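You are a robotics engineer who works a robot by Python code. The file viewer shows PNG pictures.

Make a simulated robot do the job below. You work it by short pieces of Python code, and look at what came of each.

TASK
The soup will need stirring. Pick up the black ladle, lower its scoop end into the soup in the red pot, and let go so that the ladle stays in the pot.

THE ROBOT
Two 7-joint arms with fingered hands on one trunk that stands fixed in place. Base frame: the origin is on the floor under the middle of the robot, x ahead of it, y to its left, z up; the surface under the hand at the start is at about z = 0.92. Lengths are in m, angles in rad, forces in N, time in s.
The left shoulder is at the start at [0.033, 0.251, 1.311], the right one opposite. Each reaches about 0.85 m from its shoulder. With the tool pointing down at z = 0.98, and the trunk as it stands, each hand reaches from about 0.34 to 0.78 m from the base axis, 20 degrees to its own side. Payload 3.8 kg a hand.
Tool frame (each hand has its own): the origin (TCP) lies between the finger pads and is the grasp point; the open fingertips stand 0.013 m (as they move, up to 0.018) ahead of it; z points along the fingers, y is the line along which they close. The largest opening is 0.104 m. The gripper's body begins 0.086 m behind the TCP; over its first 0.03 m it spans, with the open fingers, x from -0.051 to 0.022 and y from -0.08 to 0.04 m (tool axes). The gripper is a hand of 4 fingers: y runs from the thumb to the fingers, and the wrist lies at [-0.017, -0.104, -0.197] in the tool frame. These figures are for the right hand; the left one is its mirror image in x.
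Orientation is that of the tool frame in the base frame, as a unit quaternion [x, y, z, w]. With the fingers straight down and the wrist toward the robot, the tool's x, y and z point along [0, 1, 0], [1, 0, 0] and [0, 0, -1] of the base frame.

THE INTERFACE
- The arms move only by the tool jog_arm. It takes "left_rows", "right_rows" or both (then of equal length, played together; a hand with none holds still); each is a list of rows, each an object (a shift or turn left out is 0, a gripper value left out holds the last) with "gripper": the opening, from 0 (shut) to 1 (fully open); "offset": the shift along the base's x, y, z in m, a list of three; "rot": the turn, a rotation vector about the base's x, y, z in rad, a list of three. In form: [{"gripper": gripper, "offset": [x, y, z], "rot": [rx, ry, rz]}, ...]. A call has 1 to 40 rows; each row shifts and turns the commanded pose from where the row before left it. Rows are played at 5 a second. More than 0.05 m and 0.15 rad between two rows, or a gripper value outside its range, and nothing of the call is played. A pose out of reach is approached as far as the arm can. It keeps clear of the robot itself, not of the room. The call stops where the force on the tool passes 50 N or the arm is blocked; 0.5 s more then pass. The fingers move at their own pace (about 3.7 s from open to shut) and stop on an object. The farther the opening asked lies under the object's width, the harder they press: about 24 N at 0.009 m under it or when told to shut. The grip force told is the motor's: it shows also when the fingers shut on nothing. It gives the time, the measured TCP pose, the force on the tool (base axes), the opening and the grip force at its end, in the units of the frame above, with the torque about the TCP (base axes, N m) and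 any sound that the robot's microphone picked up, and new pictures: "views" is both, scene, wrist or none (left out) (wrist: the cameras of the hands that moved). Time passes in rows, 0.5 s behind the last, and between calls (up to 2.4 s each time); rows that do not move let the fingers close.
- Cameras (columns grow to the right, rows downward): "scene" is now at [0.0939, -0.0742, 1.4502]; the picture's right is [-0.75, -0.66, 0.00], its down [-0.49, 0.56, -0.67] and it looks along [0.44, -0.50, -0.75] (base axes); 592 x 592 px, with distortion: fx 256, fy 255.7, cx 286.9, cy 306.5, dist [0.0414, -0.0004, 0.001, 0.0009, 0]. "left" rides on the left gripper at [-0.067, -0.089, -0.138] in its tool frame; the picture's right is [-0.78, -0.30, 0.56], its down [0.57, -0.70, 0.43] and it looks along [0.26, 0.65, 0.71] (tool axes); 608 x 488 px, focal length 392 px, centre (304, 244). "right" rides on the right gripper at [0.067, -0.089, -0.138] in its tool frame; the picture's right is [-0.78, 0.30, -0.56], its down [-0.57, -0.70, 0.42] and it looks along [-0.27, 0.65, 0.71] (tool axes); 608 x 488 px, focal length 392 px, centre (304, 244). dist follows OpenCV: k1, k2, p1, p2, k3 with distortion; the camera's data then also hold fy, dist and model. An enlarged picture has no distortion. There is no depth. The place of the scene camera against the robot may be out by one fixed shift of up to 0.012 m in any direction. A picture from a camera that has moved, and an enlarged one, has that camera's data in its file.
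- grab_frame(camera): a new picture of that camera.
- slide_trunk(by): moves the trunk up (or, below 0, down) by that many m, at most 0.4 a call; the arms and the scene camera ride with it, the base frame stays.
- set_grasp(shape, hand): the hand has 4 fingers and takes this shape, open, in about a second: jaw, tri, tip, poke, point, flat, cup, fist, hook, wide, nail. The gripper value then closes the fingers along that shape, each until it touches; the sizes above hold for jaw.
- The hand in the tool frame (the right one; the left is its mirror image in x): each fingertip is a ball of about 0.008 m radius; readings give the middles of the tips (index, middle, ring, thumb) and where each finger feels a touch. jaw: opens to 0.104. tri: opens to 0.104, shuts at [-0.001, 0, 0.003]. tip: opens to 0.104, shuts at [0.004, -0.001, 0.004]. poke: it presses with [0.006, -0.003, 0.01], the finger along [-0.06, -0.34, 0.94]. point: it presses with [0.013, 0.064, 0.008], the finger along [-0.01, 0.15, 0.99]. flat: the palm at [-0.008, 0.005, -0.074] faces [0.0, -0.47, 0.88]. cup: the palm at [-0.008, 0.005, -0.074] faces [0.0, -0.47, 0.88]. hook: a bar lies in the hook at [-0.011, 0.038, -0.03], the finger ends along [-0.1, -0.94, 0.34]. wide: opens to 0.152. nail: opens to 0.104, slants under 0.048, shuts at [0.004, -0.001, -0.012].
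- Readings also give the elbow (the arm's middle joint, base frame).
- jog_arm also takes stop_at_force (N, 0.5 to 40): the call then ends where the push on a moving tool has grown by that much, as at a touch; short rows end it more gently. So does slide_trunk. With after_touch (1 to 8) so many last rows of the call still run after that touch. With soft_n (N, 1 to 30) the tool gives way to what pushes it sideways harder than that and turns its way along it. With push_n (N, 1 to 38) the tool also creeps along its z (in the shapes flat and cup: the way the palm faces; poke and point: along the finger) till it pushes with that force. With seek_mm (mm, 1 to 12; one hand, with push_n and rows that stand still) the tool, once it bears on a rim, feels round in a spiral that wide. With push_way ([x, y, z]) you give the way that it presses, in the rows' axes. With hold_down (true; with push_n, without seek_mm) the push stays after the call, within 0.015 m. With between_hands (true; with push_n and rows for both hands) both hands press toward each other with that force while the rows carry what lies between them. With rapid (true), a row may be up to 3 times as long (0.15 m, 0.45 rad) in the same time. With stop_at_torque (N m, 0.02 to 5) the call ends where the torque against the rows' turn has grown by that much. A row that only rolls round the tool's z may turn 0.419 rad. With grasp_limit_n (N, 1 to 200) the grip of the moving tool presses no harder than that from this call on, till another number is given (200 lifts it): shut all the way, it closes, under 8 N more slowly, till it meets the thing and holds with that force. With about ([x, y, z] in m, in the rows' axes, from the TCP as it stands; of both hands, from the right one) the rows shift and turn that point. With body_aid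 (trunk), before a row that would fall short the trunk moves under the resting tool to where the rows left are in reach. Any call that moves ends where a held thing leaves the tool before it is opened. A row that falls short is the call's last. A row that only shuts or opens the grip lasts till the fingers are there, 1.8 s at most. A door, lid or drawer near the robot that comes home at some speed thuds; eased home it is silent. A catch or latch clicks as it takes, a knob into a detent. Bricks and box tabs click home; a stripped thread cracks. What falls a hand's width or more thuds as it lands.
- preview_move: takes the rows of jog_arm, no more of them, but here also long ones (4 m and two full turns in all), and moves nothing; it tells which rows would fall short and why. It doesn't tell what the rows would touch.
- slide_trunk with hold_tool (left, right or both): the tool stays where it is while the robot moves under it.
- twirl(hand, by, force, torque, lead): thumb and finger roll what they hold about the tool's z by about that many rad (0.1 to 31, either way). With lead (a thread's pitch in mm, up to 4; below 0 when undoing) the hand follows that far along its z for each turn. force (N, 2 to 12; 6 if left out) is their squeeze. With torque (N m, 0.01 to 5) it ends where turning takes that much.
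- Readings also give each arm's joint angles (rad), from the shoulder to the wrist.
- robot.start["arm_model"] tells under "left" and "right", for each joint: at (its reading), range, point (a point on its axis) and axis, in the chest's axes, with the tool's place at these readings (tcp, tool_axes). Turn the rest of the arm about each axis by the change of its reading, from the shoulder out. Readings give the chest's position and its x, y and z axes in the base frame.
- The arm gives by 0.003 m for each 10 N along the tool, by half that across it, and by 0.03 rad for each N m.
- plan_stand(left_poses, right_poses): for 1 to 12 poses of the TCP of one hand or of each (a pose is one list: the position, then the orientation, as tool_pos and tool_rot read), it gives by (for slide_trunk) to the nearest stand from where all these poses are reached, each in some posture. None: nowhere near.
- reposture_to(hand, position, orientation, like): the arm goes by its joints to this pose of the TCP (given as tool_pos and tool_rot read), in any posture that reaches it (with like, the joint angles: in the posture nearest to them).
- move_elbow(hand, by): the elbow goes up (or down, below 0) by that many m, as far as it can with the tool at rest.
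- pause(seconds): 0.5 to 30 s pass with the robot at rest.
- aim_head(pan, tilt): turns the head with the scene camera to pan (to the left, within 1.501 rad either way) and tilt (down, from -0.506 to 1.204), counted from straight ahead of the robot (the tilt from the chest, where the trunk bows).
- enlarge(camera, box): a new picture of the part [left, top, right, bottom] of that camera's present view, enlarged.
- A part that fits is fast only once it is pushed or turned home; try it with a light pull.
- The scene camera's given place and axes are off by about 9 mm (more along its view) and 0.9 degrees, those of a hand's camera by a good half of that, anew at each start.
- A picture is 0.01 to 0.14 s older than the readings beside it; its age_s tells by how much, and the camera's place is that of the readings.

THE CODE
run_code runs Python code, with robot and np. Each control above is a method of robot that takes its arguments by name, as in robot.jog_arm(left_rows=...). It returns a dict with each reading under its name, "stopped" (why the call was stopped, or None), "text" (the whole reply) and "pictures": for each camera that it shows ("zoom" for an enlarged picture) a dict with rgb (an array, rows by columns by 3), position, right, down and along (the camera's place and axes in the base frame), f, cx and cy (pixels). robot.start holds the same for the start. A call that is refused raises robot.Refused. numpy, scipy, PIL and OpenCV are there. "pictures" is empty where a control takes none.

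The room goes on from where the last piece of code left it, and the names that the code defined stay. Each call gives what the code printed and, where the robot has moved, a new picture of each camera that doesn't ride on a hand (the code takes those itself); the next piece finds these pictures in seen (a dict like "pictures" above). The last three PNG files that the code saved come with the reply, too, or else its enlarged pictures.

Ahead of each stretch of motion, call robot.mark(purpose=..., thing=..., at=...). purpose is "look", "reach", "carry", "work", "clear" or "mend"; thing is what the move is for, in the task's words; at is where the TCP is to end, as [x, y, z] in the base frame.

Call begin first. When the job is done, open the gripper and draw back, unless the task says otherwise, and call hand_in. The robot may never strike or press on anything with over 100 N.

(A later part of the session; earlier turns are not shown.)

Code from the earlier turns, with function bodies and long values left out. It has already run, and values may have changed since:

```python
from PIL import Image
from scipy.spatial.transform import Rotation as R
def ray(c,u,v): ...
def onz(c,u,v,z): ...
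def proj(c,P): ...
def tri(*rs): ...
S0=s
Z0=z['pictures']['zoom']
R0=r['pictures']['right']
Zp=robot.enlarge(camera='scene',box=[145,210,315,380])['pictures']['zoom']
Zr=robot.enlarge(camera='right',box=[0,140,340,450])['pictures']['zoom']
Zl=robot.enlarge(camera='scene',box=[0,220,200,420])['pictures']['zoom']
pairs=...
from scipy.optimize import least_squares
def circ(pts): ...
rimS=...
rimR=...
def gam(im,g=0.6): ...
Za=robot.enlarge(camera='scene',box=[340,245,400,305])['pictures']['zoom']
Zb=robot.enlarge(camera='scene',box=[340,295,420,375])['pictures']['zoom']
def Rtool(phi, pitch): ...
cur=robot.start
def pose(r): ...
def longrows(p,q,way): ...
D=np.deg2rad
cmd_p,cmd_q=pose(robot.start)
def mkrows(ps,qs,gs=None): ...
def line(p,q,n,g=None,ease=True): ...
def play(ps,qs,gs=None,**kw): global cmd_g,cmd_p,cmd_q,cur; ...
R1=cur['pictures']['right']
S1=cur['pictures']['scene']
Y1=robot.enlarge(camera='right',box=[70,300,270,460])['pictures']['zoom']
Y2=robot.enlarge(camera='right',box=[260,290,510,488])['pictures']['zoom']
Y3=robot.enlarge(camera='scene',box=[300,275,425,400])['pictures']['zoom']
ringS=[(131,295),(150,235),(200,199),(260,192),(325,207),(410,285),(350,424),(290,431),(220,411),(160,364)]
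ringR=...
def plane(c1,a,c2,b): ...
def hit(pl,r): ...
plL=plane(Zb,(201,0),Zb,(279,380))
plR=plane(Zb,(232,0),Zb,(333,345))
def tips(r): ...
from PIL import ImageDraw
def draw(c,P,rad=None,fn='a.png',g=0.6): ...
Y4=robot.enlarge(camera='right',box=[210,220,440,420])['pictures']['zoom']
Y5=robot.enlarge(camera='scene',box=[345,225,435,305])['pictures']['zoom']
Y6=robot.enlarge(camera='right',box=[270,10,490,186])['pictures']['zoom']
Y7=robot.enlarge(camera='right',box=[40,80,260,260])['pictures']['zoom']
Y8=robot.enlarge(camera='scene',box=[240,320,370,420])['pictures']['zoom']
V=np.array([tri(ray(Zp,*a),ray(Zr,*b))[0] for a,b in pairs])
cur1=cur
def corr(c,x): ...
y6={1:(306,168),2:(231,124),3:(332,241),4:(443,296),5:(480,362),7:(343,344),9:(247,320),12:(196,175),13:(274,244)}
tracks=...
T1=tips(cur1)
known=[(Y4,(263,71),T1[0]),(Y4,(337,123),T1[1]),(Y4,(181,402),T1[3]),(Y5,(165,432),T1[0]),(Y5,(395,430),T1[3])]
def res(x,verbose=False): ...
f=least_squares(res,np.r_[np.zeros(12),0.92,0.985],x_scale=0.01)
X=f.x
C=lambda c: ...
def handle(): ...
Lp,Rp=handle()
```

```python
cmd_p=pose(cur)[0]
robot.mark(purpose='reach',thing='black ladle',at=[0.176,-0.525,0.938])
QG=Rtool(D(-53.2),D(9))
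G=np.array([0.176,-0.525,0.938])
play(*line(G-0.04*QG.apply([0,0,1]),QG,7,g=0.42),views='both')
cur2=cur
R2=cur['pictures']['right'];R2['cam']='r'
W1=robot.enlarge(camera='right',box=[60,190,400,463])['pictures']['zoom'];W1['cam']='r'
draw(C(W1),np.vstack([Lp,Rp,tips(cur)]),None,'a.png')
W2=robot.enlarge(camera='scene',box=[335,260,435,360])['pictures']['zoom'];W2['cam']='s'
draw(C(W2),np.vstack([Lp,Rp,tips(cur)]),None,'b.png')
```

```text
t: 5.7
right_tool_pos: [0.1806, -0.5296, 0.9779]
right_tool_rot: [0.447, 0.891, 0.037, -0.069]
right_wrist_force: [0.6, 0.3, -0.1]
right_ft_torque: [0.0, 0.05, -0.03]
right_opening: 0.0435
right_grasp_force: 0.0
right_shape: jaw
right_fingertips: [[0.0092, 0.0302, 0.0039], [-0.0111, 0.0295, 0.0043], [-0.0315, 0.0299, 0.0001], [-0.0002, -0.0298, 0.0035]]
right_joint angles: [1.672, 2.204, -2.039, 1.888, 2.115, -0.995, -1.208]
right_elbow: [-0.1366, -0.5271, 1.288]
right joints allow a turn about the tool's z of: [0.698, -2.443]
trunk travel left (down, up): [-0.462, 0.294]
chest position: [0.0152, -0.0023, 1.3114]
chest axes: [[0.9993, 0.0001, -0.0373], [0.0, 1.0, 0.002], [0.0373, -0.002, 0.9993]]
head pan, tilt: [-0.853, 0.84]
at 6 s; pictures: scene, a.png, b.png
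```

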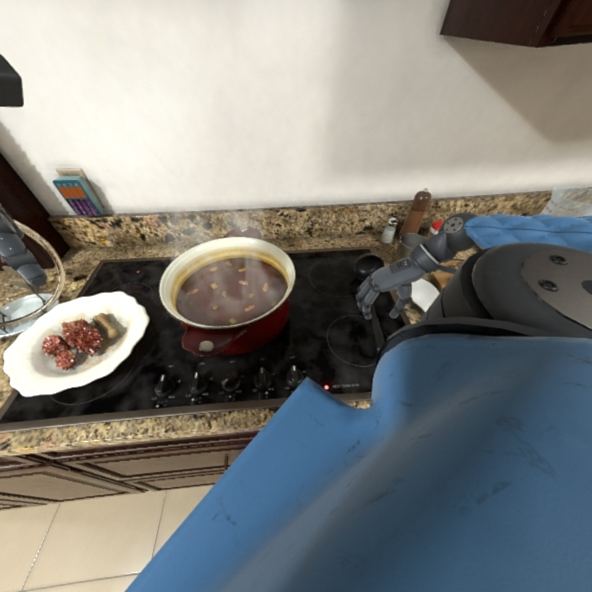

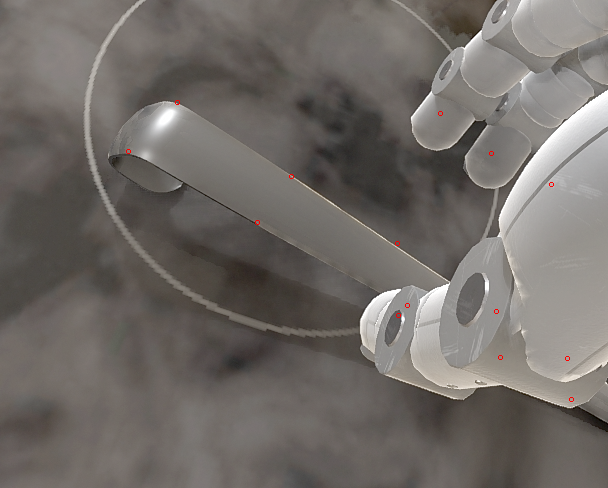

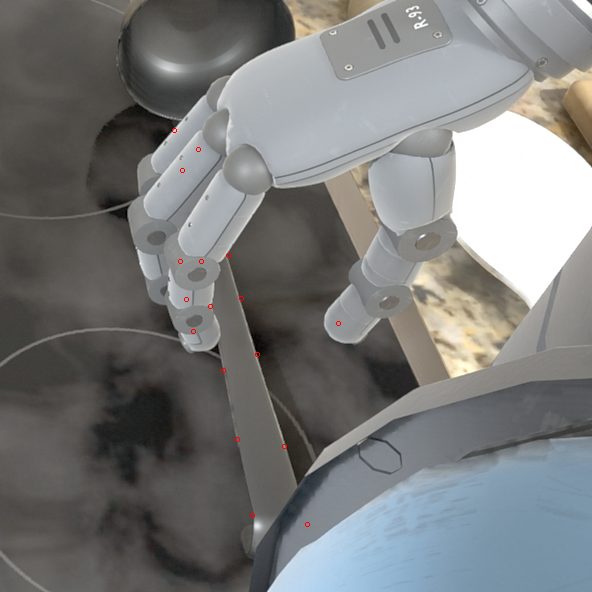

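```python
ps,qs,gs=line(G-[0,0,0.0003]+[-0.0004,0,0],QG,5,g=0.34)
ps+= [ps[-1]]*3;qs+=[QG]*3;gs+=[0,0,0]
play(ps,qs,gs,views='none')
cur3=cur
W1=robot.enlarge(camera='right',box=[100,190,400,431])['pictures']['zoom'];W1['cam']='r'
draw(C(W1),np.vstack([Lp,Rp,tips(cur)]),None,'a.png')
W2=robot.enlarge(camera='scene',box=[325,250,435,360])['pictures']['zoom'];W2['cam']='s'
draw(C(W2),np.vstack([Lp,Rp,tips(cur)]),None,'b.png')
```

```text
t: 9.2
right_tool_pos: [0.177, -0.524, 0.94]
right_tool_rot: [0.447, 0.891, 0.037, -0.069]
right_wrist_force: [-0.1, 0.1, -0.9]
right_mean force: [-0.09, 0.21, -0.24]
right_ft_torque: [0.0, 0.03, 0.0]
right_opening: 0.0007
right_grasp_force: 24.0
right_shape: jaw
right_fingertips: [[0.0066, 0.0038, 0.0043], [-0.0119, 0.0033, 0.0015], [-0.0305, 0.0042, -0.0009], [-0.0007, -0.0025, 0.0001]]
right_touch: [[0.0085, 0.0106, -0.0249], -, -, -]
right_joint angles: [1.716, 2.176, -2.185, 1.85, 2.114, -0.906, -1.274]
right_elbow: [-0.1264, -0.5296, 1.2758]
right joints allow a turn about the tool's z of: [0.524, -2.443]
trunk travel left (down, up): [-0.462, 0.294]
chest position: [0.0151, -0.0022, 1.3113]
chest axes: [[0.9993, 0.0001, -0.0373], [0.0, 1.0, 0.0019], [0.0373, -0.0019, 0.9993]]
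head pan, tilt: [-0.853, 0.84]
at 9 s; pictures: scene, a.png, b.png
```

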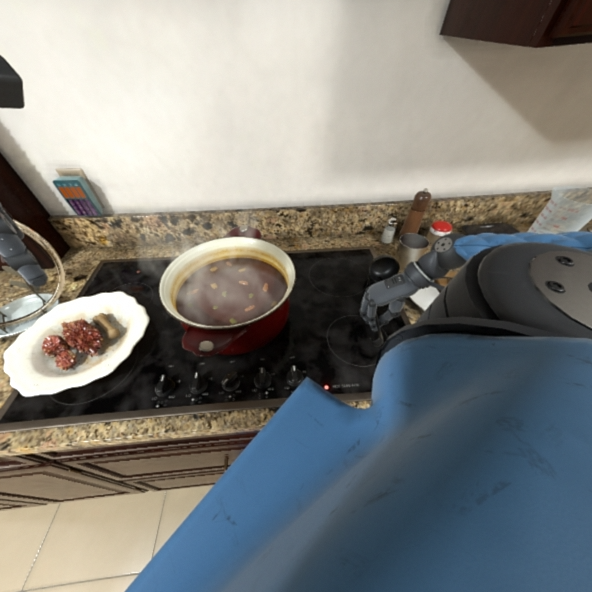

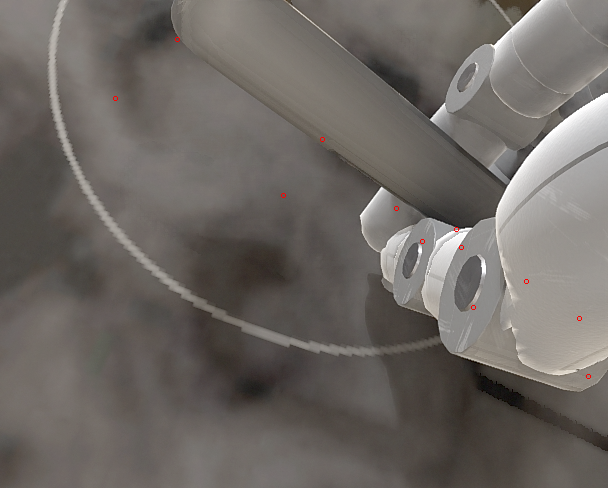

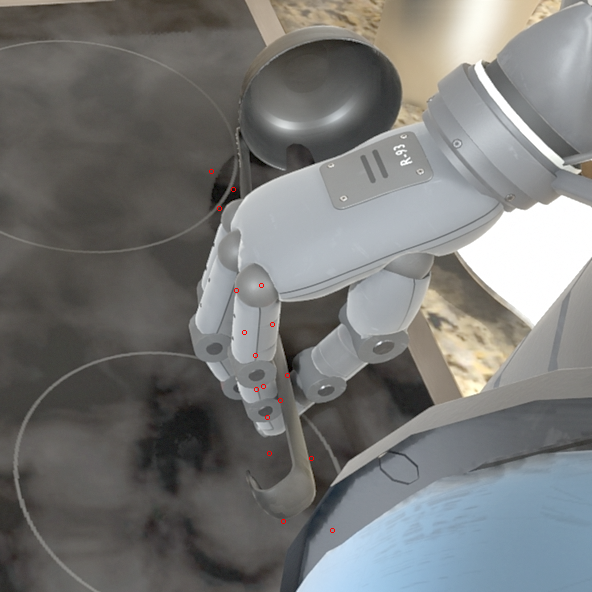

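```python
R3=robot.grab_frame(camera='right')['pictures']['right'];R3['cam']='r'
draw(C(R3),tips(cur),None,'a.png')
W3=robot.enlarge(camera='scene',box=[350,295,410,355])['pictures']['zoom'];W3['cam']='s'
draw(C(W3),tips(cur),None,'b.png')
W4=robot.enlarge(camera='scene',box=[350,245,410,305])['pictures']['zoom'];W4['cam']='s'
draw(C(W4),tips(cur),None,'c.png')
```

```text
at 9 s; pictures: a.png, b.png, c.png
```

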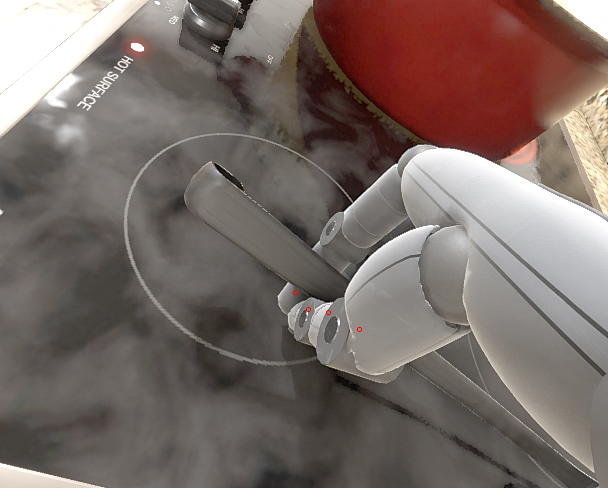

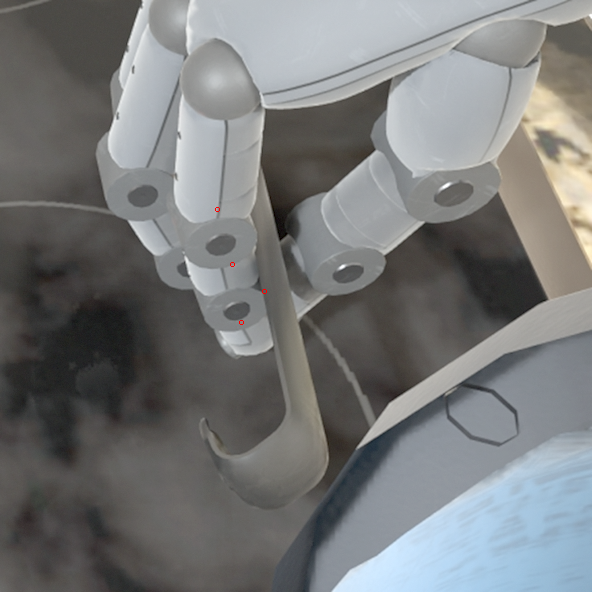

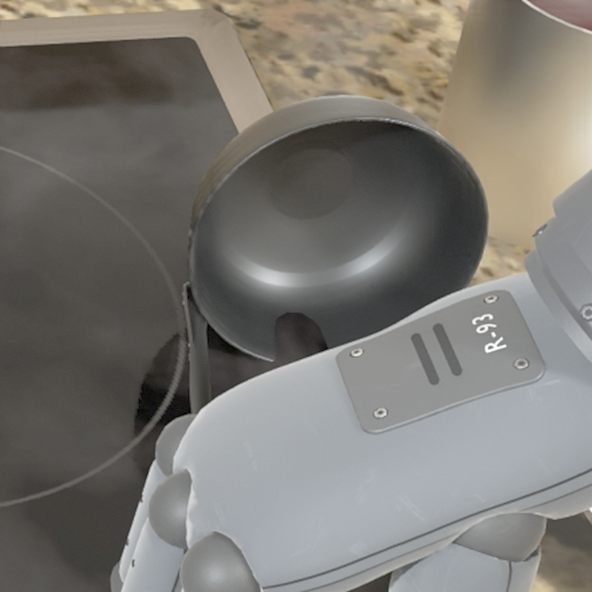

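```python
W5=robot.enlarge(camera='right',box=[160,140,400,333])['pictures']['zoom'];W5['cam']='r'
draw(C(W5),tips(cur),0.008,'a.png')
W6=robot.enlarge(camera='right',box=[400,321,608,488])['pictures']['zoom'];W6['cam']='r'
draw(C(W6),tips(cur),0.008,'b.png')
p3,q3=pose(cur3)
tl=lambda P:q3.inv().apply(P-p3)
plU=plane(C(R3),(225,176),C(R3),(347,280));plD=plane(C(R3),(195,214),C(R3),(305,297))
for uv in [(285,400),(275,350)]: P=hit(plU,ray(C(W3),*uv));print('U',P,tl(P))
for uv in [(326,440),(300,325),(280,240),(264,175)]: P=hit(plD,ray(C(W3),*uv));print('D',P,tl(P))
print('neck',tri(ray(C(W4),187,287),ray(C(R3),600,484)))
# bowl rim before and now
rim0=[(144,245),(160,190),(220,130),(300,105),(370,117),(420,160),(440,215),(420,275),(360,325),(270,351),(200,335),(160,295)]
rim1=[(190,265),(205,205),(270,143),(350,117),(420,129),(468,170),(487,225),(470,275),(275,360),(225,338),(198,300)]
def fitrim(c,pts,c0):
    def r(x):
        n=np.array([np.cos(x[4])*np.cos(x[3]),np.cos(x[4])*np.sin(x[3]),np.sin(x[4])])
        return [np.linalg.norm(hit((x[:3],n),ray(c,*uv))-x[:3])-x[5] for uv in pts]+[x[2]-x[5]*np.cos(x[4])-0.92]
    f=least_squares(r,[*c0,D(127),0.1,0.045]);return f.x[:3],np.rad2deg(f.x[3:5]),f.x[5],np.abs(f.fun).max()
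print(fitrim(C(Za),rim0,[.285,-.67,.965]));print(fitrim(C(W4),rim1,[.25,-.69,.965]))
```

```text
U [ 0.1508 -0.4716  0.974 ] [ 0.0623  0.0104 -0.0246]
U [ 0.1598 -0.4854  0.9709] [ 0.0456  0.0094 -0.0241]
D [ 0.1402 -0.4793  0.9594] [ 0.0601 -0.0027 -0.0101]
D [ 0.1615 -0.5108  0.9532] [ 0.0216 -0.0045 -0.01  ]
D [ 0.1789 -0.5363  0.9481] [-0.0096 -0.0058 -0.0097]
D [ 0.1933 -0.5572  0.9437] [-0.0354 -0.0067 -0.0093]
neck (array([ 0.2844, -0.6812,  0.938 ]), [np.float64(0.001801456601502404), np.float64(0.001801456601502403)])
(array([ 0.2883, -0.6795,  0.9614]), array([125.2062,   9.0562]), np.float64(0.04189624203942498), np.float64(0.0008275563136528052))
(array([ 0.2524, -0.7022,  0.9608]), array([125.5234,  10.7947]), np.float64(0.04148949210829782), np.float64(0.00059308508480789))
at 9 s; pictures: a.png, b.png
```

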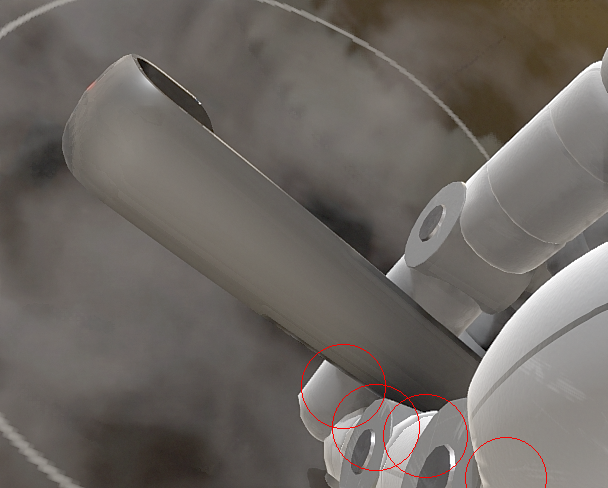

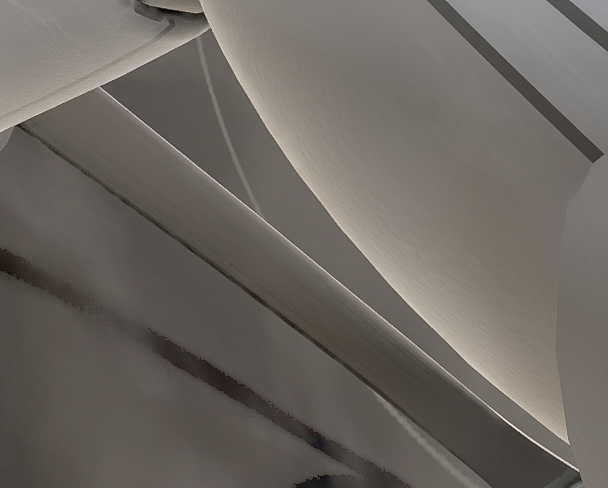

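```python
def Rt(phi,pitch,rho): return Rtool(D(phi),D(pitch))*R.from_rotvec([D(rho),0,0])
print(Rt(-53,6,45).as_matrix())
PC=np.array([0.485,-0.338,0])
AM=robot.start['arm_model']['right']
def fk(qj,r=None):
    r=r or cur
    Rm=np.eye(3);t=np.zeros(3);pts=[]
    for i in range(7):
        a=np.array(AM['axis'][i]);a/=np.linalg.norm(a);pt=np.array(AM['point'][i])
        pts.append(Rm@pt+t)
        Ri=R.from_rotvec(a*(qj[i]-AM['at'][i])).as_matrix()
        t=t+Rm@(pt-Ri@pt);Rm=Rm@Ri
    A=np.array(r['chest axes']).T;c=np.array(r['chest position'])
    return c+A@(Rm@np.array(AM['tcp'])+t),R.from_matrix(A@Rm@np.array(AM['tool_axes']).T),[c+A@p for p in pts]
a=fk(cur['right_joint angles']);print(a[0],a[1].as_quat(),a[2][3])
lo,hi=np.array(AM['range']).T
def ik(p,q,q0):
    def r(x):
        a,b,_=fk(x);return np.r_[(a-p)*10,(b*q.inv()).as_rotvec()*3,(x-q0)*0.02]
    f=least_squares(r,np.clip(q0,lo+1e-3,hi-1e-3),bounds=(lo,hi));return f.x,np.abs(f.fun[:6]).max()
for phi,rho in [(-30,45),(-10,45),(-10,70),(10,60),(10,80),(30,60),(30,80)]:
    d=np.array([np.cos(D(phi)),np.sin(D(phi)),0]);T=PC+[0,0,1.088]-0.178*d
    way=[((0.176,-0.525,0.948),Rt(-53,6,45)),((0.22,-0.52,1.15),Rt(-45,35,50)),(T+[0,0,0.16]+0.02*d,Rt(phi,55,rho)),(T,Rt(phi,55,rho))]
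    print(phi,rho,robot.preview_move(right_rows=longrows(*pose(cur),way))['text'].split('\n')[0])
    qj=np.array(cur['right_joint angles']);pp,qq=pose(cur)
    for P,Q in way:
        for a in np.linspace(0.2,1,5):
            qj,e=ik(pp+(np.array(P)-pp)*a,R.from_rotvec((Q*qq.inv()).as_rotvec()*a)*qq,qj)
        pp,qq=np.array(P),Q
        print('   ',qj.round(2),round(e,3),fk(qj)[2][3].round(2),fk(qj)[2][5].round(2))
```

```text
[[-0.5985  0.5202 -0.6092]
 [ 0.7943  0.4846 -0.3665]
 [ 0.1045 -0.7032 -0.7032]]
[ 0.173  -0.5222  0.9417] [ 0.447   0.8913  0.036  -0.067 ] [-0.1293 -0.5296  1.2763]
-30 45 right hand would fall short: row 4 (row 4: joint 1, 2 at its end (1 is at the shoulder); short by 0.038 m and 0.0 rad; another posture of the arm reaches the last pose; with body_aid the robot looks for a place from which the rows are in reach)
    [ 1.47  1.76 -1.98  2.03  1.39 -1.25 -0.35] 0.0 [-0.   -0.57  1.3 ] [ 0.25 -0.52  1.16]
    [ 2.5   1.47 -2.57  1.67  2.   -2.01 -0.64] 0.059 [ 0.08 -0.57  1.33] [ 0.38 -0.55  1.3 ]
    [ 2.1   0.64 -2.27  1.4   2.8  -1.91 -0.54] 0.0 [ 0.28 -0.42  1.42] [ 0.54 -0.29  1.36]
    [ 1.83  0.61 -2.33  1.44  2.66 -1.62 -0.68] 0.0 [ 0.31 -0.42  1.35] [ 0.52 -0.28  1.2 ]
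-10 45 right hand would fall short: row 4 (row 4: joint 1, 2 at its end (1 is at the shoulder); short by 0.018 m and 0.0 rad; another posture of the arm reaches the last pose; with body_aid the robot looks for a place from which the rows are in reach)
    [ 1.47  1.76 -1.98  2.03  1.39 -1.25 -0.35] 0.0 [-0.   -0.57  1.3 ] [ 0.25 -0.52  1.16]
    [ 2.5   1.47 -2.57  1.67  2.   -2.01 -0.64] 0.059 [ 0.08 -0.57  1.33] [ 0.38 -0.55  1.3 ]
    [ 2.21  0.59 -2.42  1.5   2.67 -2.01 -0.87] 0.0 [ 0.27 -0.41  1.45] [ 0.52 -0.28  1.36]
    [ 1.92  0.57 -2.47  1.55  2.52 -1.69 -0.93] 0.0 [ 0.31 -0.41  1.38] [ 0.5  -0.27  1.2 ]
-10 70 right hand would fall short: row 3, 4 (row 3: joint 2, 6 at its end (1 is at the shoulder); short by 0.042 m and 0.157 rad; another posture of the arm reaches the last pose; with body_aid the robot looks for a place from which the rows are in reach)
    [ 1.47  1.76 -1.98  2.03  1.39 -1.25 -0.35] 0.0 [-0.   -0.57  1.3 ] [ 0.25 -0.52  1.16]
    [ 2.5   1.47 -2.57  1.67  2.   -2.01 -0.64] 0.059 [ 0.08 -0.57  1.33] [ 0.38 -0.55  1.3 ]
    [ 2.27  0.33 -2.56  1.62  2.53 -2.01 -1.01] 0.0 [ 0.29 -0.34  1.48] [ 0.5  -0.19  1.33]
    [ 1.92  0.31 -2.57  1.61  2.39 -1.73 -0.92] 0.0 [ 0.34 -0.33  1.39] [ 0.48 -0.19  1.17]
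10 60 right hand would fall short: row 3, 4 (row 3: joint 2, 6 at its end (1 is at the shoulder); short by 0.02 m and 0.105 rad; another posture of the arm reaches the last pose; with body_aid the robot looks for a place from which the rows are in reach)
    [ 1.47  1.76 -1.98  2.03  1.39 -1.25 -0.35] 0.0 [-0.   -0.57  1.3 ] [ 0.25 -0.52  1.16]
    [ 2.5   1.47 -2.57  1.67  2.   -2.01 -0.64] 0.059 [ 0.08 -0.57  1.33] [ 0.38 -0.55  1.3 ]
    [ 2.33  0.48 -2.54  1.76  2.31 -2.01 -1.2 ] 0.0 [ 0.27 -0.38  1.49] [ 0.47 -0.22  1.34]
    [ 1.98  0.47 -2.57  1.77  2.15 -1.72 -1.07] 0.0 [ 0.31 -0.38  1.4 ] [ 0.45 -0.22  1.18]
10 80 right hand would fall short: row 3, 4 (row 3: joint 2, 6 at its end (1 is at the shoulder); short by 0.037 m and 0.244 rad; another posture of the arm reaches the last pose; with body_aid the robot looks for a place from which the rows are in reach)
    [ 1.47  1.76 -1.98  2.03  1.39 -1.25 -0.35] 0.0 [-0.   -0.57  1.3 ] [ 0.25 -0.52  1.16]
    [ 2.5   1.47 -2.57  1.67  2.   -2.01 -0.64] 0.059 [ 0.08 -0.57  1.33] [ 0.38 -0.55  1.3 ]
    [ 2.33  0.41 -2.51  1.96  2.11 -2.01 -1.12] 0.0 [ 0.28 -0.36  1.49] [ 0.42 -0.17  1.31]
    [ 1.93  0.36 -2.57  1.91  1.95 -1.77 -0.92] 0.0 [ 0.33 -0.35  1.39] [ 0.4  -0.17  1.15]
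30 60 every row is in reach
    [ 1.47  1.76 -1.98  2.03  1.39 -1.25 -0.35] 0.0 [-0.   -0.57  1.3 ] [ 0.25 -0.52  1.16]
    [ 2.5   1.47 -2.57  1.67  2.   -2.01 -0.64] 0.059 [ 0.08 -0.57  1.33] [ 0.38 -0.55  1.3 ]
    [ 2.39  0.58 -2.53  1.93  1.98 -2.01 -1.42] 0.0 [ 0.25 -0.41  1.49] [ 0.43 -0.23  1.34]
    [ 2.01  0.59 -2.57  1.92  1.78 -1.77 -1.22] 0.0 [ 0.3  -0.42  1.4 ] [ 0.41 -0.24  1.18]
30 80 right hand would fall short: row 4 (row 4: joint 1, 2 at its end (1 is at the shoulder); short by 0.019 m and 0.0 rad; another posture of the arm reaches the last pose; with body_aid the robot looks for a place from which the rows are in reach)
    [ 1.47  1.76 -1.98  2.03  1.39 -1.25 -0.35] 0.0 [-0.   -0.57  1.3 ] [ 0.25 -0.52  1.16]
    [ 2.5   1.47 -2.57  1.67  2.   -2.01 -0.64] 0.059 [ 0.08 -0.57  1.33] [ 0.38 -0.55  1.3 ]
    [ 2.39  0.57 -2.52  2.19  1.73 -2.01 -1.31] 0.0 [ 0.25 -0.41  1.49] [ 0.37 -0.2   1.31]
    [ 1.93  0.56 -2.57  2.12  1.5  -1.87 -1.03] 0.0 [ 0.31 -0.41  1.38] [ 0.35 -0.21  1.15]
at 9 s; pictures: scene
```

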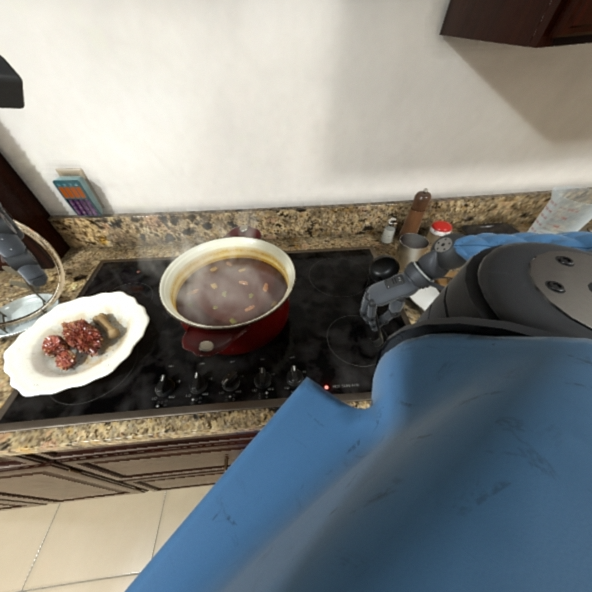

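```python
QG2=Rt(-53,6,45)
for phi,th,rho in [(60,60,80),(80,60,80),(90,60,90),(100,60,80),(110,60,90),(130,60,90),(150,60,90),(160,60,90),(160,60,100),(170,60,110)]:
    d=np.array([np.cos(D(phi)),np.sin(D(phi)),0]);T=PC+[0,0,1.10]-0.175*d
    QF=Rt(phi,th,rho);rv=(QF*QG2.inv()).as_rotvec()
    way=[((0.176,-0.525,0.948),QG2),((0.24,-0.52,1.17),R.from_rotvec(rv*0.4)*QG2),(T+[0,0,0.16]+0.02*d,QF),(T,QF)]
    print(phi,th,rho,np.rad2deg(np.linalg.norm(rv)).round(),robot.preview_move(right_rows=longrows(*pose(cur),way))['text'].split('\n')[0])
    qj=np.array(cur['right_joint angles']);pp,qq=pose(cur)
    for P,Q in way:
        for a in np.linspace(0.2,1,5):
            qj,e=ik(pp+(np.array(P)-pp)*a,R.from_rotvec((Q*qq.inv()).as_rotvec()*a)*qq,qj)
        pp,qq=np.array(P),Q
        print('   ',qj.round(2),round(e,3),fk(qj)[2][3].round(2),fk(qj)[2][5].round(2))
```

```text
60 60 80 141.0 every row is in reach
    [ 1.47  1.76 -1.98  2.03  1.39 -1.25 -0.35] 0.0 [-0.   -0.57  1.3 ] [ 0.25 -0.52  1.16]
    [ 2.49  1.3  -2.57  2.2   1.54 -2.01 -0.73] 0.102 [ 0.12 -0.56  1.38] [ 0.34 -0.37  1.31]
    [ 2.47  0.94 -2.57  2.35  1.   -2.01 -1.92] 0.046 [ 0.18 -0.5   1.45] [ 0.32 -0.27  1.32]
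    [ 1.92  0.95 -2.57  2.25  0.66 -1.98 -1.64] 0.0 [ 0.23 -0.5   1.35] [ 0.31 -0.29  1.15]
80 60 80 158.0 every row is in reach
    [ 1.47  1.76 -1.98  2.03  1.39 -1.25 -0.35] 0.0 [-0.   -0.57  1.3 ] [ 0.25 -0.52  1.16]
    [ 2.47  1.3  -2.57  2.3   1.43 -2.01 -0.74] 0.138 [ 0.12 -0.56  1.37] [ 0.32 -0.35  1.3 ]
    [ 2.52  1.28 -2.57  2.37  0.53 -1.76 -2.43] 0.0 [ 0.12 -0.56  1.38] [ 0.31 -0.34  1.31]
    [ 1.95  1.22 -2.57  2.21  0.19 -1.66 -2.07] 0.0 [ 0.16 -0.55  1.33] [ 0.3  -0.35  1.15]
90 60 90 173.0 every row is in reach
    [ 1.47  1.76 -1.98  2.03  1.39 -1.25 -0.35] 0.0 [-0.   -0.57  1.3 ] [ 0.25 -0.52  1.16]
    [-0.24  2.07  0.03  2.47  1.36 -1.74 -0.68] 0.0 [ 0.1  -0.53  1.45] [ 0.28 -0.34  1.3 ]
    [-0.28  2.57 -0.33  2.35  0.19 -1.05 -1.61] 0.0 [ 0.14 -0.43  1.55] [ 0.29 -0.39  1.3 ]
    [-0.89  2.34 -0.14  2.14 -0.07 -1.33 -1.49] 0.0 [ 0.22 -0.49  1.42] [ 0.29 -0.41  1.14]
100 60 80 176.0 every row is in reach
    [ 1.47  1.76 -1.98  2.03  1.39 -1.25 -0.35] 0.0 [-0.   -0.57  1.3 ] [ 0.25 -0.52  1.16]
    [-0.21  2.03  0.02  2.46  1.37 -1.76 -0.74] 0.0 [ 0.1  -0.54  1.44] [ 0.28 -0.35  1.3 ]
    [-0.27  2.51 -0.23  2.25  0.34 -0.93 -1.85] 0.0 [ 0.14 -0.45  1.55] [ 0.32 -0.4   1.31]
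    [-0.85  2.3  -0.05  2.07  0.01 -1.18 -1.68] 0.0 [ 0.21 -0.49  1.42] [ 0.32 -0.42  1.15]
110 60 90 170.0 every row is in reach
    [ 1.47  1.76 -1.98  2.03  1.39 -1.25 -0.35] 0.0 [-0.   -0.57  1.3 ] [ 0.25 -0.52  1.16]
    [ 1.75  2.05 -1.54  1.8   2.13 -1.47  0.11] 0.0 [-0.09 -0.55  1.29] [ 0.19 -0.65  1.34]
    [ 2.68  1.75 -2.57  2.12  0.53 -0.8   3.  ] 0.075 [ 0.03 -0.57  1.26] [ 0.31 -0.47  1.3 ]
    [ 2.38  1.83 -2.57  1.98  0.41 -0.47  3.  ] 0.387 [ 0.   -0.57  1.25] [ 0.29 -0.52  1.2 ]
130 60 90 153.0 every row is in reach
    [ 1.47  1.76 -1.98  2.03  1.39 -1.25 -0.35] 0.0 [-0.   -0.57  1.3 ] [ 0.25 -0.52  1.16]
    [ 1.75  1.95 -1.56  1.71  2.15 -1.6   0.04] 0.0 [-0.06 -0.56  1.3 ] [ 0.22 -0.66  1.34]
    [ 1.55  1.52 -1.56  1.83  0.96 -0.33  2.64] 0.001 [ 0.08 -0.57  1.31] [ 0.37 -0.51  1.3 ]
    [ 0.45  1.28 -0.7   1.59  0.33 -0.1   2.99] 0.0 [ 0.1  -0.55  1.22] [ 0.38 -0.52  1.14]
150 60 90 137.0 every row is in reach
    [ 1.47  1.76 -1.98  2.03  1.39 -1.25 -0.35] 0.0 [-0.   -0.57  1.3 ] [ 0.25 -0.52  1.16]
    [ 1.74  1.86 -1.57  1.64  2.15 -1.71 -0.03] 0.0 [-0.03 -0.57  1.3 ] [ 0.25 -0.66  1.34]
    [ 1.73  1.33 -1.77  1.5   2.49 -0.38  1.06] 0.0 [ 0.14 -0.56  1.32] [ 0.44 -0.54  1.3 ]
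    [ 0.98  1.14 -1.2   1.21  2.86 -0.4   0.42] 0.0 [ 0.17 -0.53  1.23] [ 0.45 -0.55  1.14]
160 60 90 129.0 every row is in reach
    [ 1.47  1.76 -1.98  2.03  1.39 -1.25 -0.35] 0.0 [-0.   -0.57  1.3 ] [ 0.25 -0.52  1.16]
    [ 1.74  1.81 -1.57  1.61  2.15 -1.76 -0.06] 0.0 [-0.02 -0.57  1.3 ] [ 0.27 -0.66  1.34]
    [ 1.64  1.21 -1.66  1.32  2.69 -0.59  0.81] 0.0 [ 0.17 -0.54  1.31] [ 0.47 -0.54  1.3 ]
    [ 1.09  1.01 -1.29  0.99  2.86 -0.65  0.37] 0.0 [ 0.21 -0.51  1.22] [ 0.49 -0.55  1.14]
160 60 100 125.0 every row is in reach
    [ 1.47  1.76 -1.98  2.03  1.39 -1.25 -0.35] 0.0 [-0.   -0.57  1.3 ] [ 0.25 -0.52  1.16]
    [ 1.74  1.77 -1.6   1.56  2.17 -1.81 -0.1 ] 0.0 [-0.   -0.57  1.31] [ 0.28 -0.66  1.34]
    [ 1.51  1.12 -1.52  1.09  2.86 -0.85  0.61] 0.0 [ 0.2  -0.53  1.3 ] [ 0.49 -0.57  1.28]
    [ 1.11  0.82 -1.21  0.59  2.86 -1.04  0.28] 0.0 [ 0.25 -0.47  1.21] [ 0.51 -0.57  1.12]
170 60 110 114.0 right hand would fall short: row 4 (row 4: the arm is stretched; short by 0.153 m and 0.0 rad; the last pose is in reach with the trunk moved by -0.15 m; with body_aid the robot looks for a place from which the rows are in reach)
    [ 1.47  1.76 -1.98  2.03  1.39 -1.25 -0.35] 0.0 [-0.   -0.57  1.3 ] [ 0.25 -0.52  1.16]
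    [ 1.73  1.68 -1.62  1.5   2.18 -1.9  -0.18] 0.0 [ 0.02 -0.57  1.31] [ 0.31 -0.66  1.33]
    [ 1.49  0.64 -1.39  0.2   2.86 -1.57  0.44] 0.021 [ 0.31 -0.42  1.29] [ 0.56 -0.57  1.26]
    [ 1.21  0.6  -1.26  0.19  2.85 -1.45  0.21] 0.285 [ 0.3  -0.41  1.21] [ 0.54 -0.56  1.12]
at 9 s; pictures: scene
```

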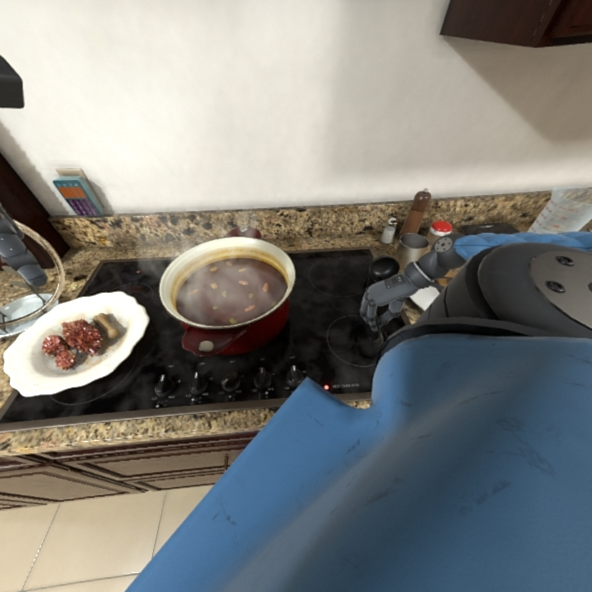

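```python
robot.mark(purpose='mend',thing='black ladle',at=[0.168,-0.514,0.95])
play([cmd_p]*4,[cmd_q]*4,[0.16,0.36,0.36,0.36],views='none')
cur4=cur
R4=robot.grab_frame(camera='right')['pictures']['right'];R4['cam']='r'
draw(C(R4),np.vstack([Lp,Rp,tips(cur)]),None,'a.png')
W2=robot.enlarge(camera='scene',box=[325,250,435,360])['pictures']['zoom'];W2['cam']='s'
draw(C(W2),np.vstack([Lp,Rp,tips(cur)]),None,'b.png')
W1=robot.enlarge(camera='right',box=[100,170,400,411])['pictures']['zoom'];W1['cam']='r'
draw(C(W1),np.vstack([Lp,Rp,tips(cur)]),None,'c.png')
```

```text
t: 11.4
right_tool_pos: [0.177, -0.524, 0.9401]
right_tool_rot: [0.447, 0.891, 0.037, -0.069]
right_wrist_force: [0.1, 0.9, 0.8]
right_mean force: [0.13, -0.03, -0.26]
right_ft_torque: [-0.02, 0.02, 0.0]
right_opening: 0.0379
right_grasp_force: 0.0
right_shape: jaw
right_fingertips: [[0.0088, 0.0263, 0.0031], [-0.0109, 0.0254, 0.0044], [-0.0322, 0.0264, -0.0003], [0.0002, -0.0284, 0.0032]]
right_joint angles: [1.716, 2.176, -2.185, 1.85, 2.114, -0.906, -1.274]
right_elbow: [-0.1264, -0.5296, 1.2758]
right joints allow a turn about the tool's z of: [0.524, -2.443]
trunk travel left (down, up): [-0.462, 0.294]
chest position: [0.0151, -0.0022, 1.3113]
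chest axes: [[0.9993, 0.0001, -0.0373], [0.0, 1.0, 0.0019], [0.0373, -0.0019, 0.9993]]
head pan, tilt: [-0.853, 0.84]
at 11 s; pictures: scene, a.png, b.png, c.png
```

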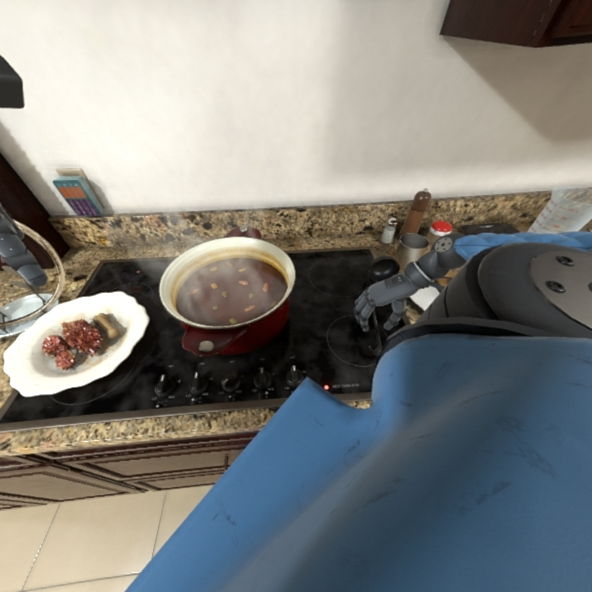

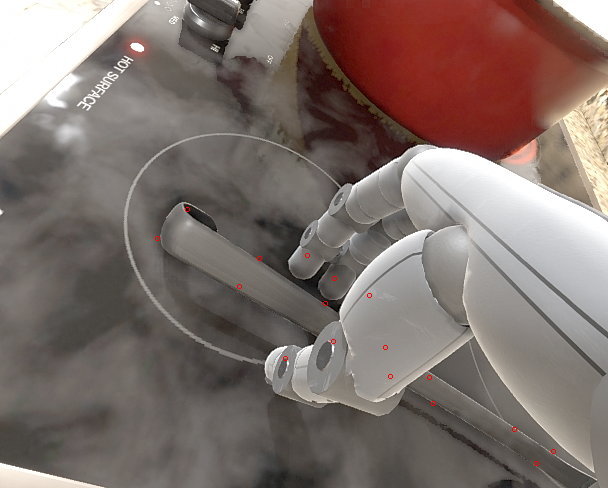

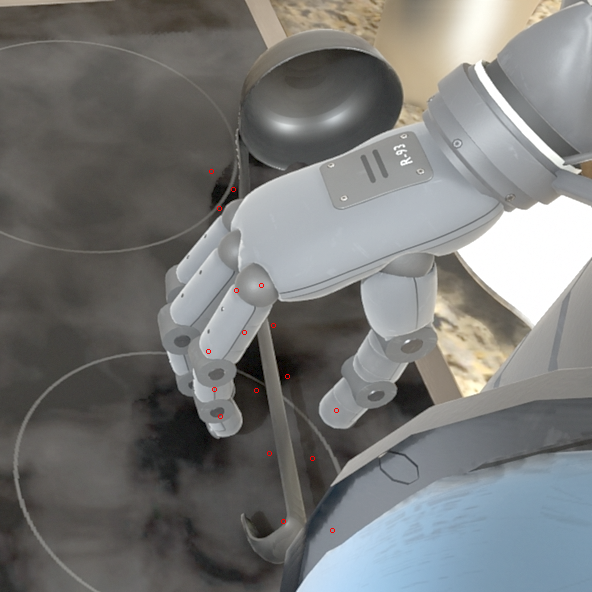

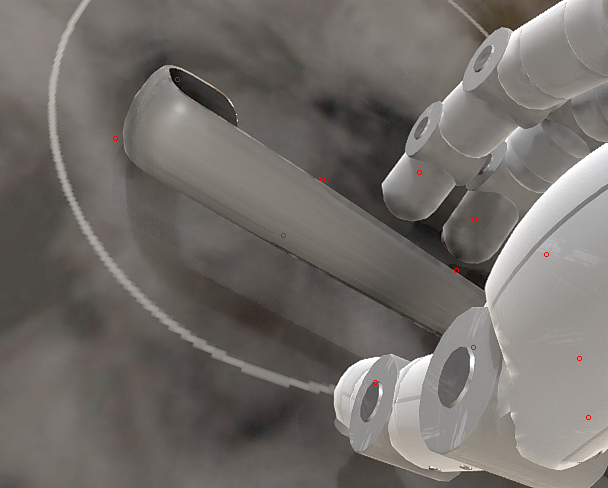

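```python
W3=robot.enlarge(camera='scene',box=[350,302,410,362])['pictures']['zoom'];W3['cam']='s'
draw(C(W3),tips(cur),0.008,'a.png',0.5)
W4=robot.enlarge(camera='scene',box=[350,245,410,305])['pictures']['zoom'];W4['cam']='s'
draw(C(W4),tips(cur),None,'b.png',0.5)
W5=robot.enlarge(camera='right',box=[140,180,380,373])['pictures']['zoom'];W5['cam']='r'
draw(C(W5),tips(cur),0.008,'c.png')
p3,q3=pose(cur)
plU=plane(C(W1),(238,126),C(W1),(484,294));plD=plane(C(W1),(140,172),C(W1),(440,333))
for uv in [(285,510),(272,410),(260,340)]: P=hit(plU,ray(C(W2),*uv));print('U',P,tl(P))
for uv in [(304,510),(286,410),(270,330)]: P=hit(plD,ray(C(W2),*uv));print('D',P,tl(P))
```

```text
U [ 0.1445 -0.4689  0.9455] [0.0637 0.0069 0.0046]
U [ 0.1756 -0.5165  0.9423] [ 0.0071  0.0033 -0.0011]
U [ 0.2012 -0.5542  0.9385] [-0.0385  0.0014 -0.0044]
D [ 0.1399 -0.4861  0.9299] [ 0.0503 -0.0071  0.0182]
D [ 0.1726 -0.5302  0.9312] [-0.0037 -0.0073  0.0084]
D [ 0.2023 -0.5696  0.9314] [-0.0524 -0.007   0.0005]
at 11 s; pictures: a.png, b.png, c.png
```

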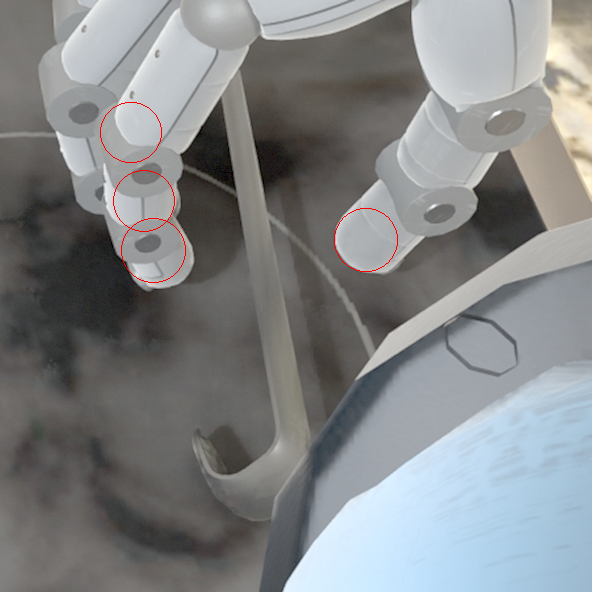

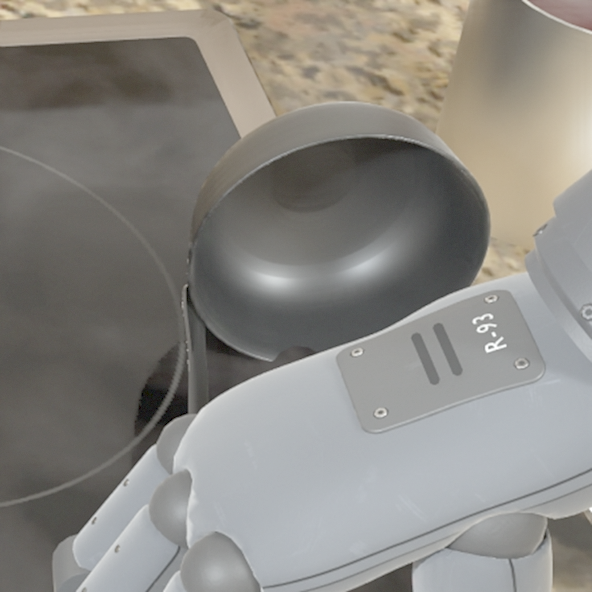

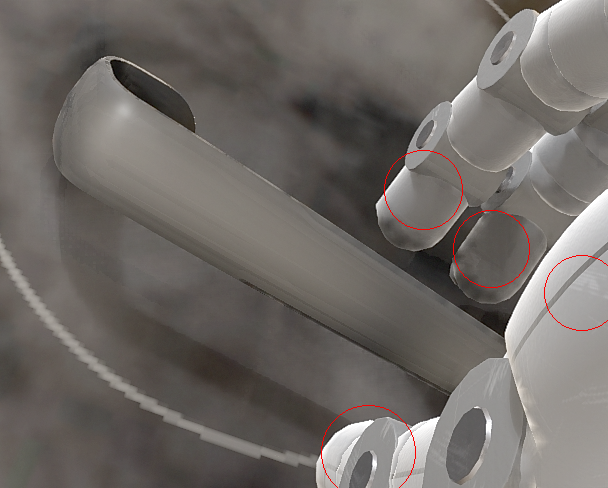

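```python
cmd_p,cmd_q=pose(cur)
QG2=Rt(-54.7,3,20)
robot.mark(purpose='mend',thing='black ladle',at=[0.176,-0.524,0.9405])
ps,qs,_=line([0.1762,-0.5242,0.9407],QG2,6)
play(ps,qs,[0.3,0.25,0.2,0.16,0.13,0.13],views='none',stop_at_force=5)
W3=robot.enlarge(camera='scene',box=[350,302,410,362])['pictures']['zoom'];W3['cam']='s'
draw(C(W3),tips(cur),0.008,'a.png',0.5)
W5=robot.enlarge(camera='right',box=[140,180,380,373])['pictures']['zoom'];W5['cam']='r'
draw(C(W5),tips(cur),0.008,'c.png')
print(tips(cur))
```

```text
t: 13.1
right_tool_pos: [0.1748, -0.524, 0.939]
right_tool_rot: [0.448, 0.876, -0.143, -0.105]
right_wrist_force: [0.4, -1.1, 0.0]
right_ft_torque: [0.02, 0.0, -0.01]
right_opening: 0.0156
right_grasp_force: 0.0
right_shape: jaw
right_fingertips: [[0.0079, 0.0129, 0.0036], [-0.0109, 0.0125, 0.0029], [-0.0312, 0.0142, 0.0], [-0.0003, -0.0155, 0.0025]]
right_joint angles: [1.431, 2.04, -1.991, 2.061, 1.621, -0.819, -0.707]
right_elbow: [-0.0904, -0.5504, 1.3185]
right joints allow a turn about the tool's z of: [2.793, -3.142]
trunk travel left (down, up): [-0.462, 0.294]
chest position: [0.0152, -0.0022, 1.3113]
chest axes: [[0.9993, 0.0001, -0.0374], [0.0, 1.0, 0.0019], [0.0374, -0.0019, 0.9993]]
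head pan, tilt: [-0.853, 0.84]
[[ 0.1789 -0.5109  0.9316]
 [ 0.1896 -0.5264  0.9314]
 [ 0.2035 -0.5415  0.9324]
 [ 0.1625 -0.5333  0.942 ]]
at 13 s; pictures: scene, a.png, c.png
```

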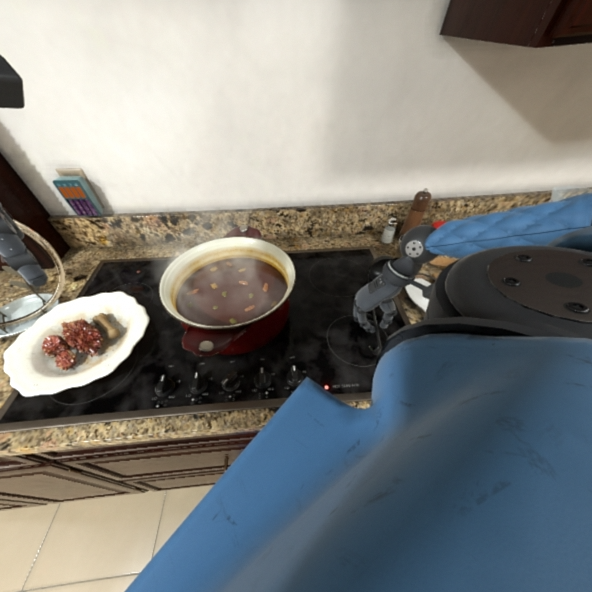

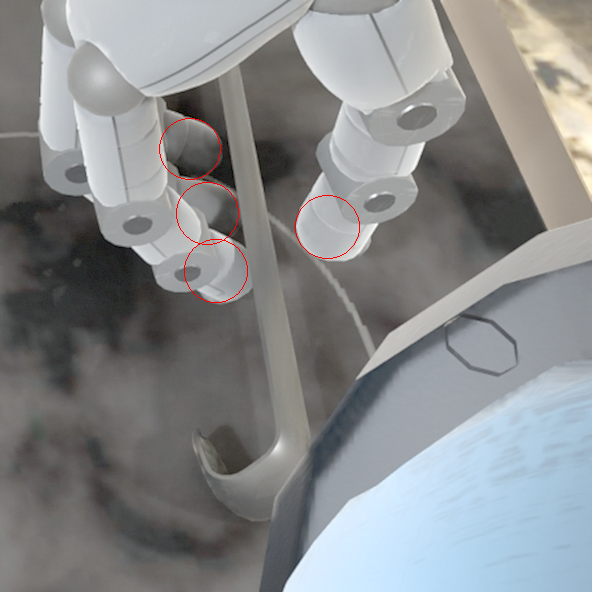

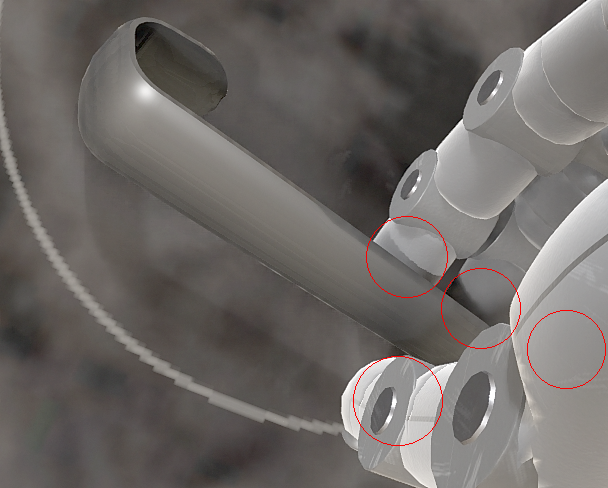

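```python
p3,q3=pose(cur)
for uv in [(200,117),(370,242),(480,319)]: P=hit(plU,ray(C(W5),*uv));print('U hh',P,tl(P))
for uv in [(130,181),(270,269),(400,350)]: P=hit(plD,ray(C(W5),*uv));print('D hh',P,tl(P))
sU=plane(C(W3),(219,80),C(W3),(275,425));sD=plane(C(W3),(240,70),C(W3),(309,430))
for uv in [(200,117),(370,242),(480,319)]: P=hit(sU,ray(C(W5),*uv));print('U',P,tl(P))
for uv in [(130,181),(270,269),(400,350)]: P=hit(sD,ray(C(W5),*uv));print('D',P,tl(P))
```

```text
U hh [ 0.1474 -0.4738  0.9455] [ 0.0571  0.0051 -0.0054]
U hh [ 0.1688 -0.505   0.9422] [ 0.0191  0.005  -0.0041]
U hh [ 0.1853 -0.5271  0.9383] [-0.0086  0.0064 -0.0021]
D hh [ 0.1354 -0.4781  0.9278] [ 0.0595 -0.0003  0.0156]
D hh [ 0.1531 -0.5028  0.9293] [ 0.0293 -0.0012  0.0126]
D hh [ 0.1705 -0.5269  0.9305] [-0.0004 -0.0019  0.0098]
U [ 0.1474 -0.4738  0.9454] [ 0.0571  0.0051 -0.0053]
U [ 0.1687 -0.505   0.9426] [ 0.0192  0.0047 -0.0044]
U [ 0.1837 -0.5266  0.9416] [-0.0071  0.0044 -0.0048]
D [ 0.1349 -0.4785  0.9311] [ 0.0597 -0.0021  0.0127]
D [ 0.1527 -0.5027  0.9307] [ 0.0296 -0.002   0.0113]
D [ 0.1705 -0.5269  0.9305] [-0.0004 -0.0019  0.0097]
at 13 s; pictures: none, as the robot has not moved
```

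```python
cmd_p,cmd_q=pose(cur)
robot.mark(purpose='reach',thing='black ladle',at=[float(v) for v in cmd_p])
play([cmd_p]*3,[cmd_q]*3,[0,0,0],views='none')
cur5=cur
W2=robot.enlarge(camera='scene',box=[325,250,435,360])['pictures']['zoom'];W2['cam']='s'
draw(C(W2),tips(cur),None,'a.png',0.5)
R5=robot.grab_frame(camera='right')['pictures']['right'];R5['cam']='r'
draw(C(R5),tips(cur),None,'b.png')
W5=robot.enlarge(camera='right',box=[140,180,380,373])['pictures']['zoom'];W5['cam']='r'
draw(C(W5),tips(cur),0.008,'c.png')
```

```text
t: 14.6
right_tool_pos: [0.1749, -0.5241, 0.9388]
right_tool_rot: [0.448, 0.876, -0.143, -0.105]
right_wrist_force: [-0.6, -0.8, -0.2]
right_mean force: [0.14, -0.05, 0.2]
right_ft_torque: [0.02, 0.02, 0.01]
right_opening: 0.0
right_grasp_force: 24.2
right_shape: jaw
right_fingertips: [[0.0065, 0.0066, 0.0038], [-0.0116, 0.0064, 0.0031], [-0.0298, 0.0071, 0.0002], [-0.0001, -0.0071, 0.0024]]
right_touch: [[0.0085, 0.0025, 0.0025], [-0.0116, 0.0013, 0.0023], [-0.0297, 0.0008, -0.0018], [0.0003, -0.0026, 0.0029]]
right_joint angles: [1.433, 2.039, -1.993, 2.059, 1.623, -0.819, -0.709]
right_elbow: [-0.0882, -0.5479, 1.3194]
right joints allow a turn about the tool's z of: [2.793, -3.142]
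trunk travel left (down, up): [-0.462, 0.294]
chest position: [0.0154, -0.0023, 1.3113]
chest axes: [[0.9993, 0.0001, -0.0375], [0.0, 1.0, 0.0019], [0.0375, -0.0019, 0.9993]]
head pan, tilt: [-0.853, 0.84]
at 15 s; pictures: scene, a.png, b.png, c.png
```

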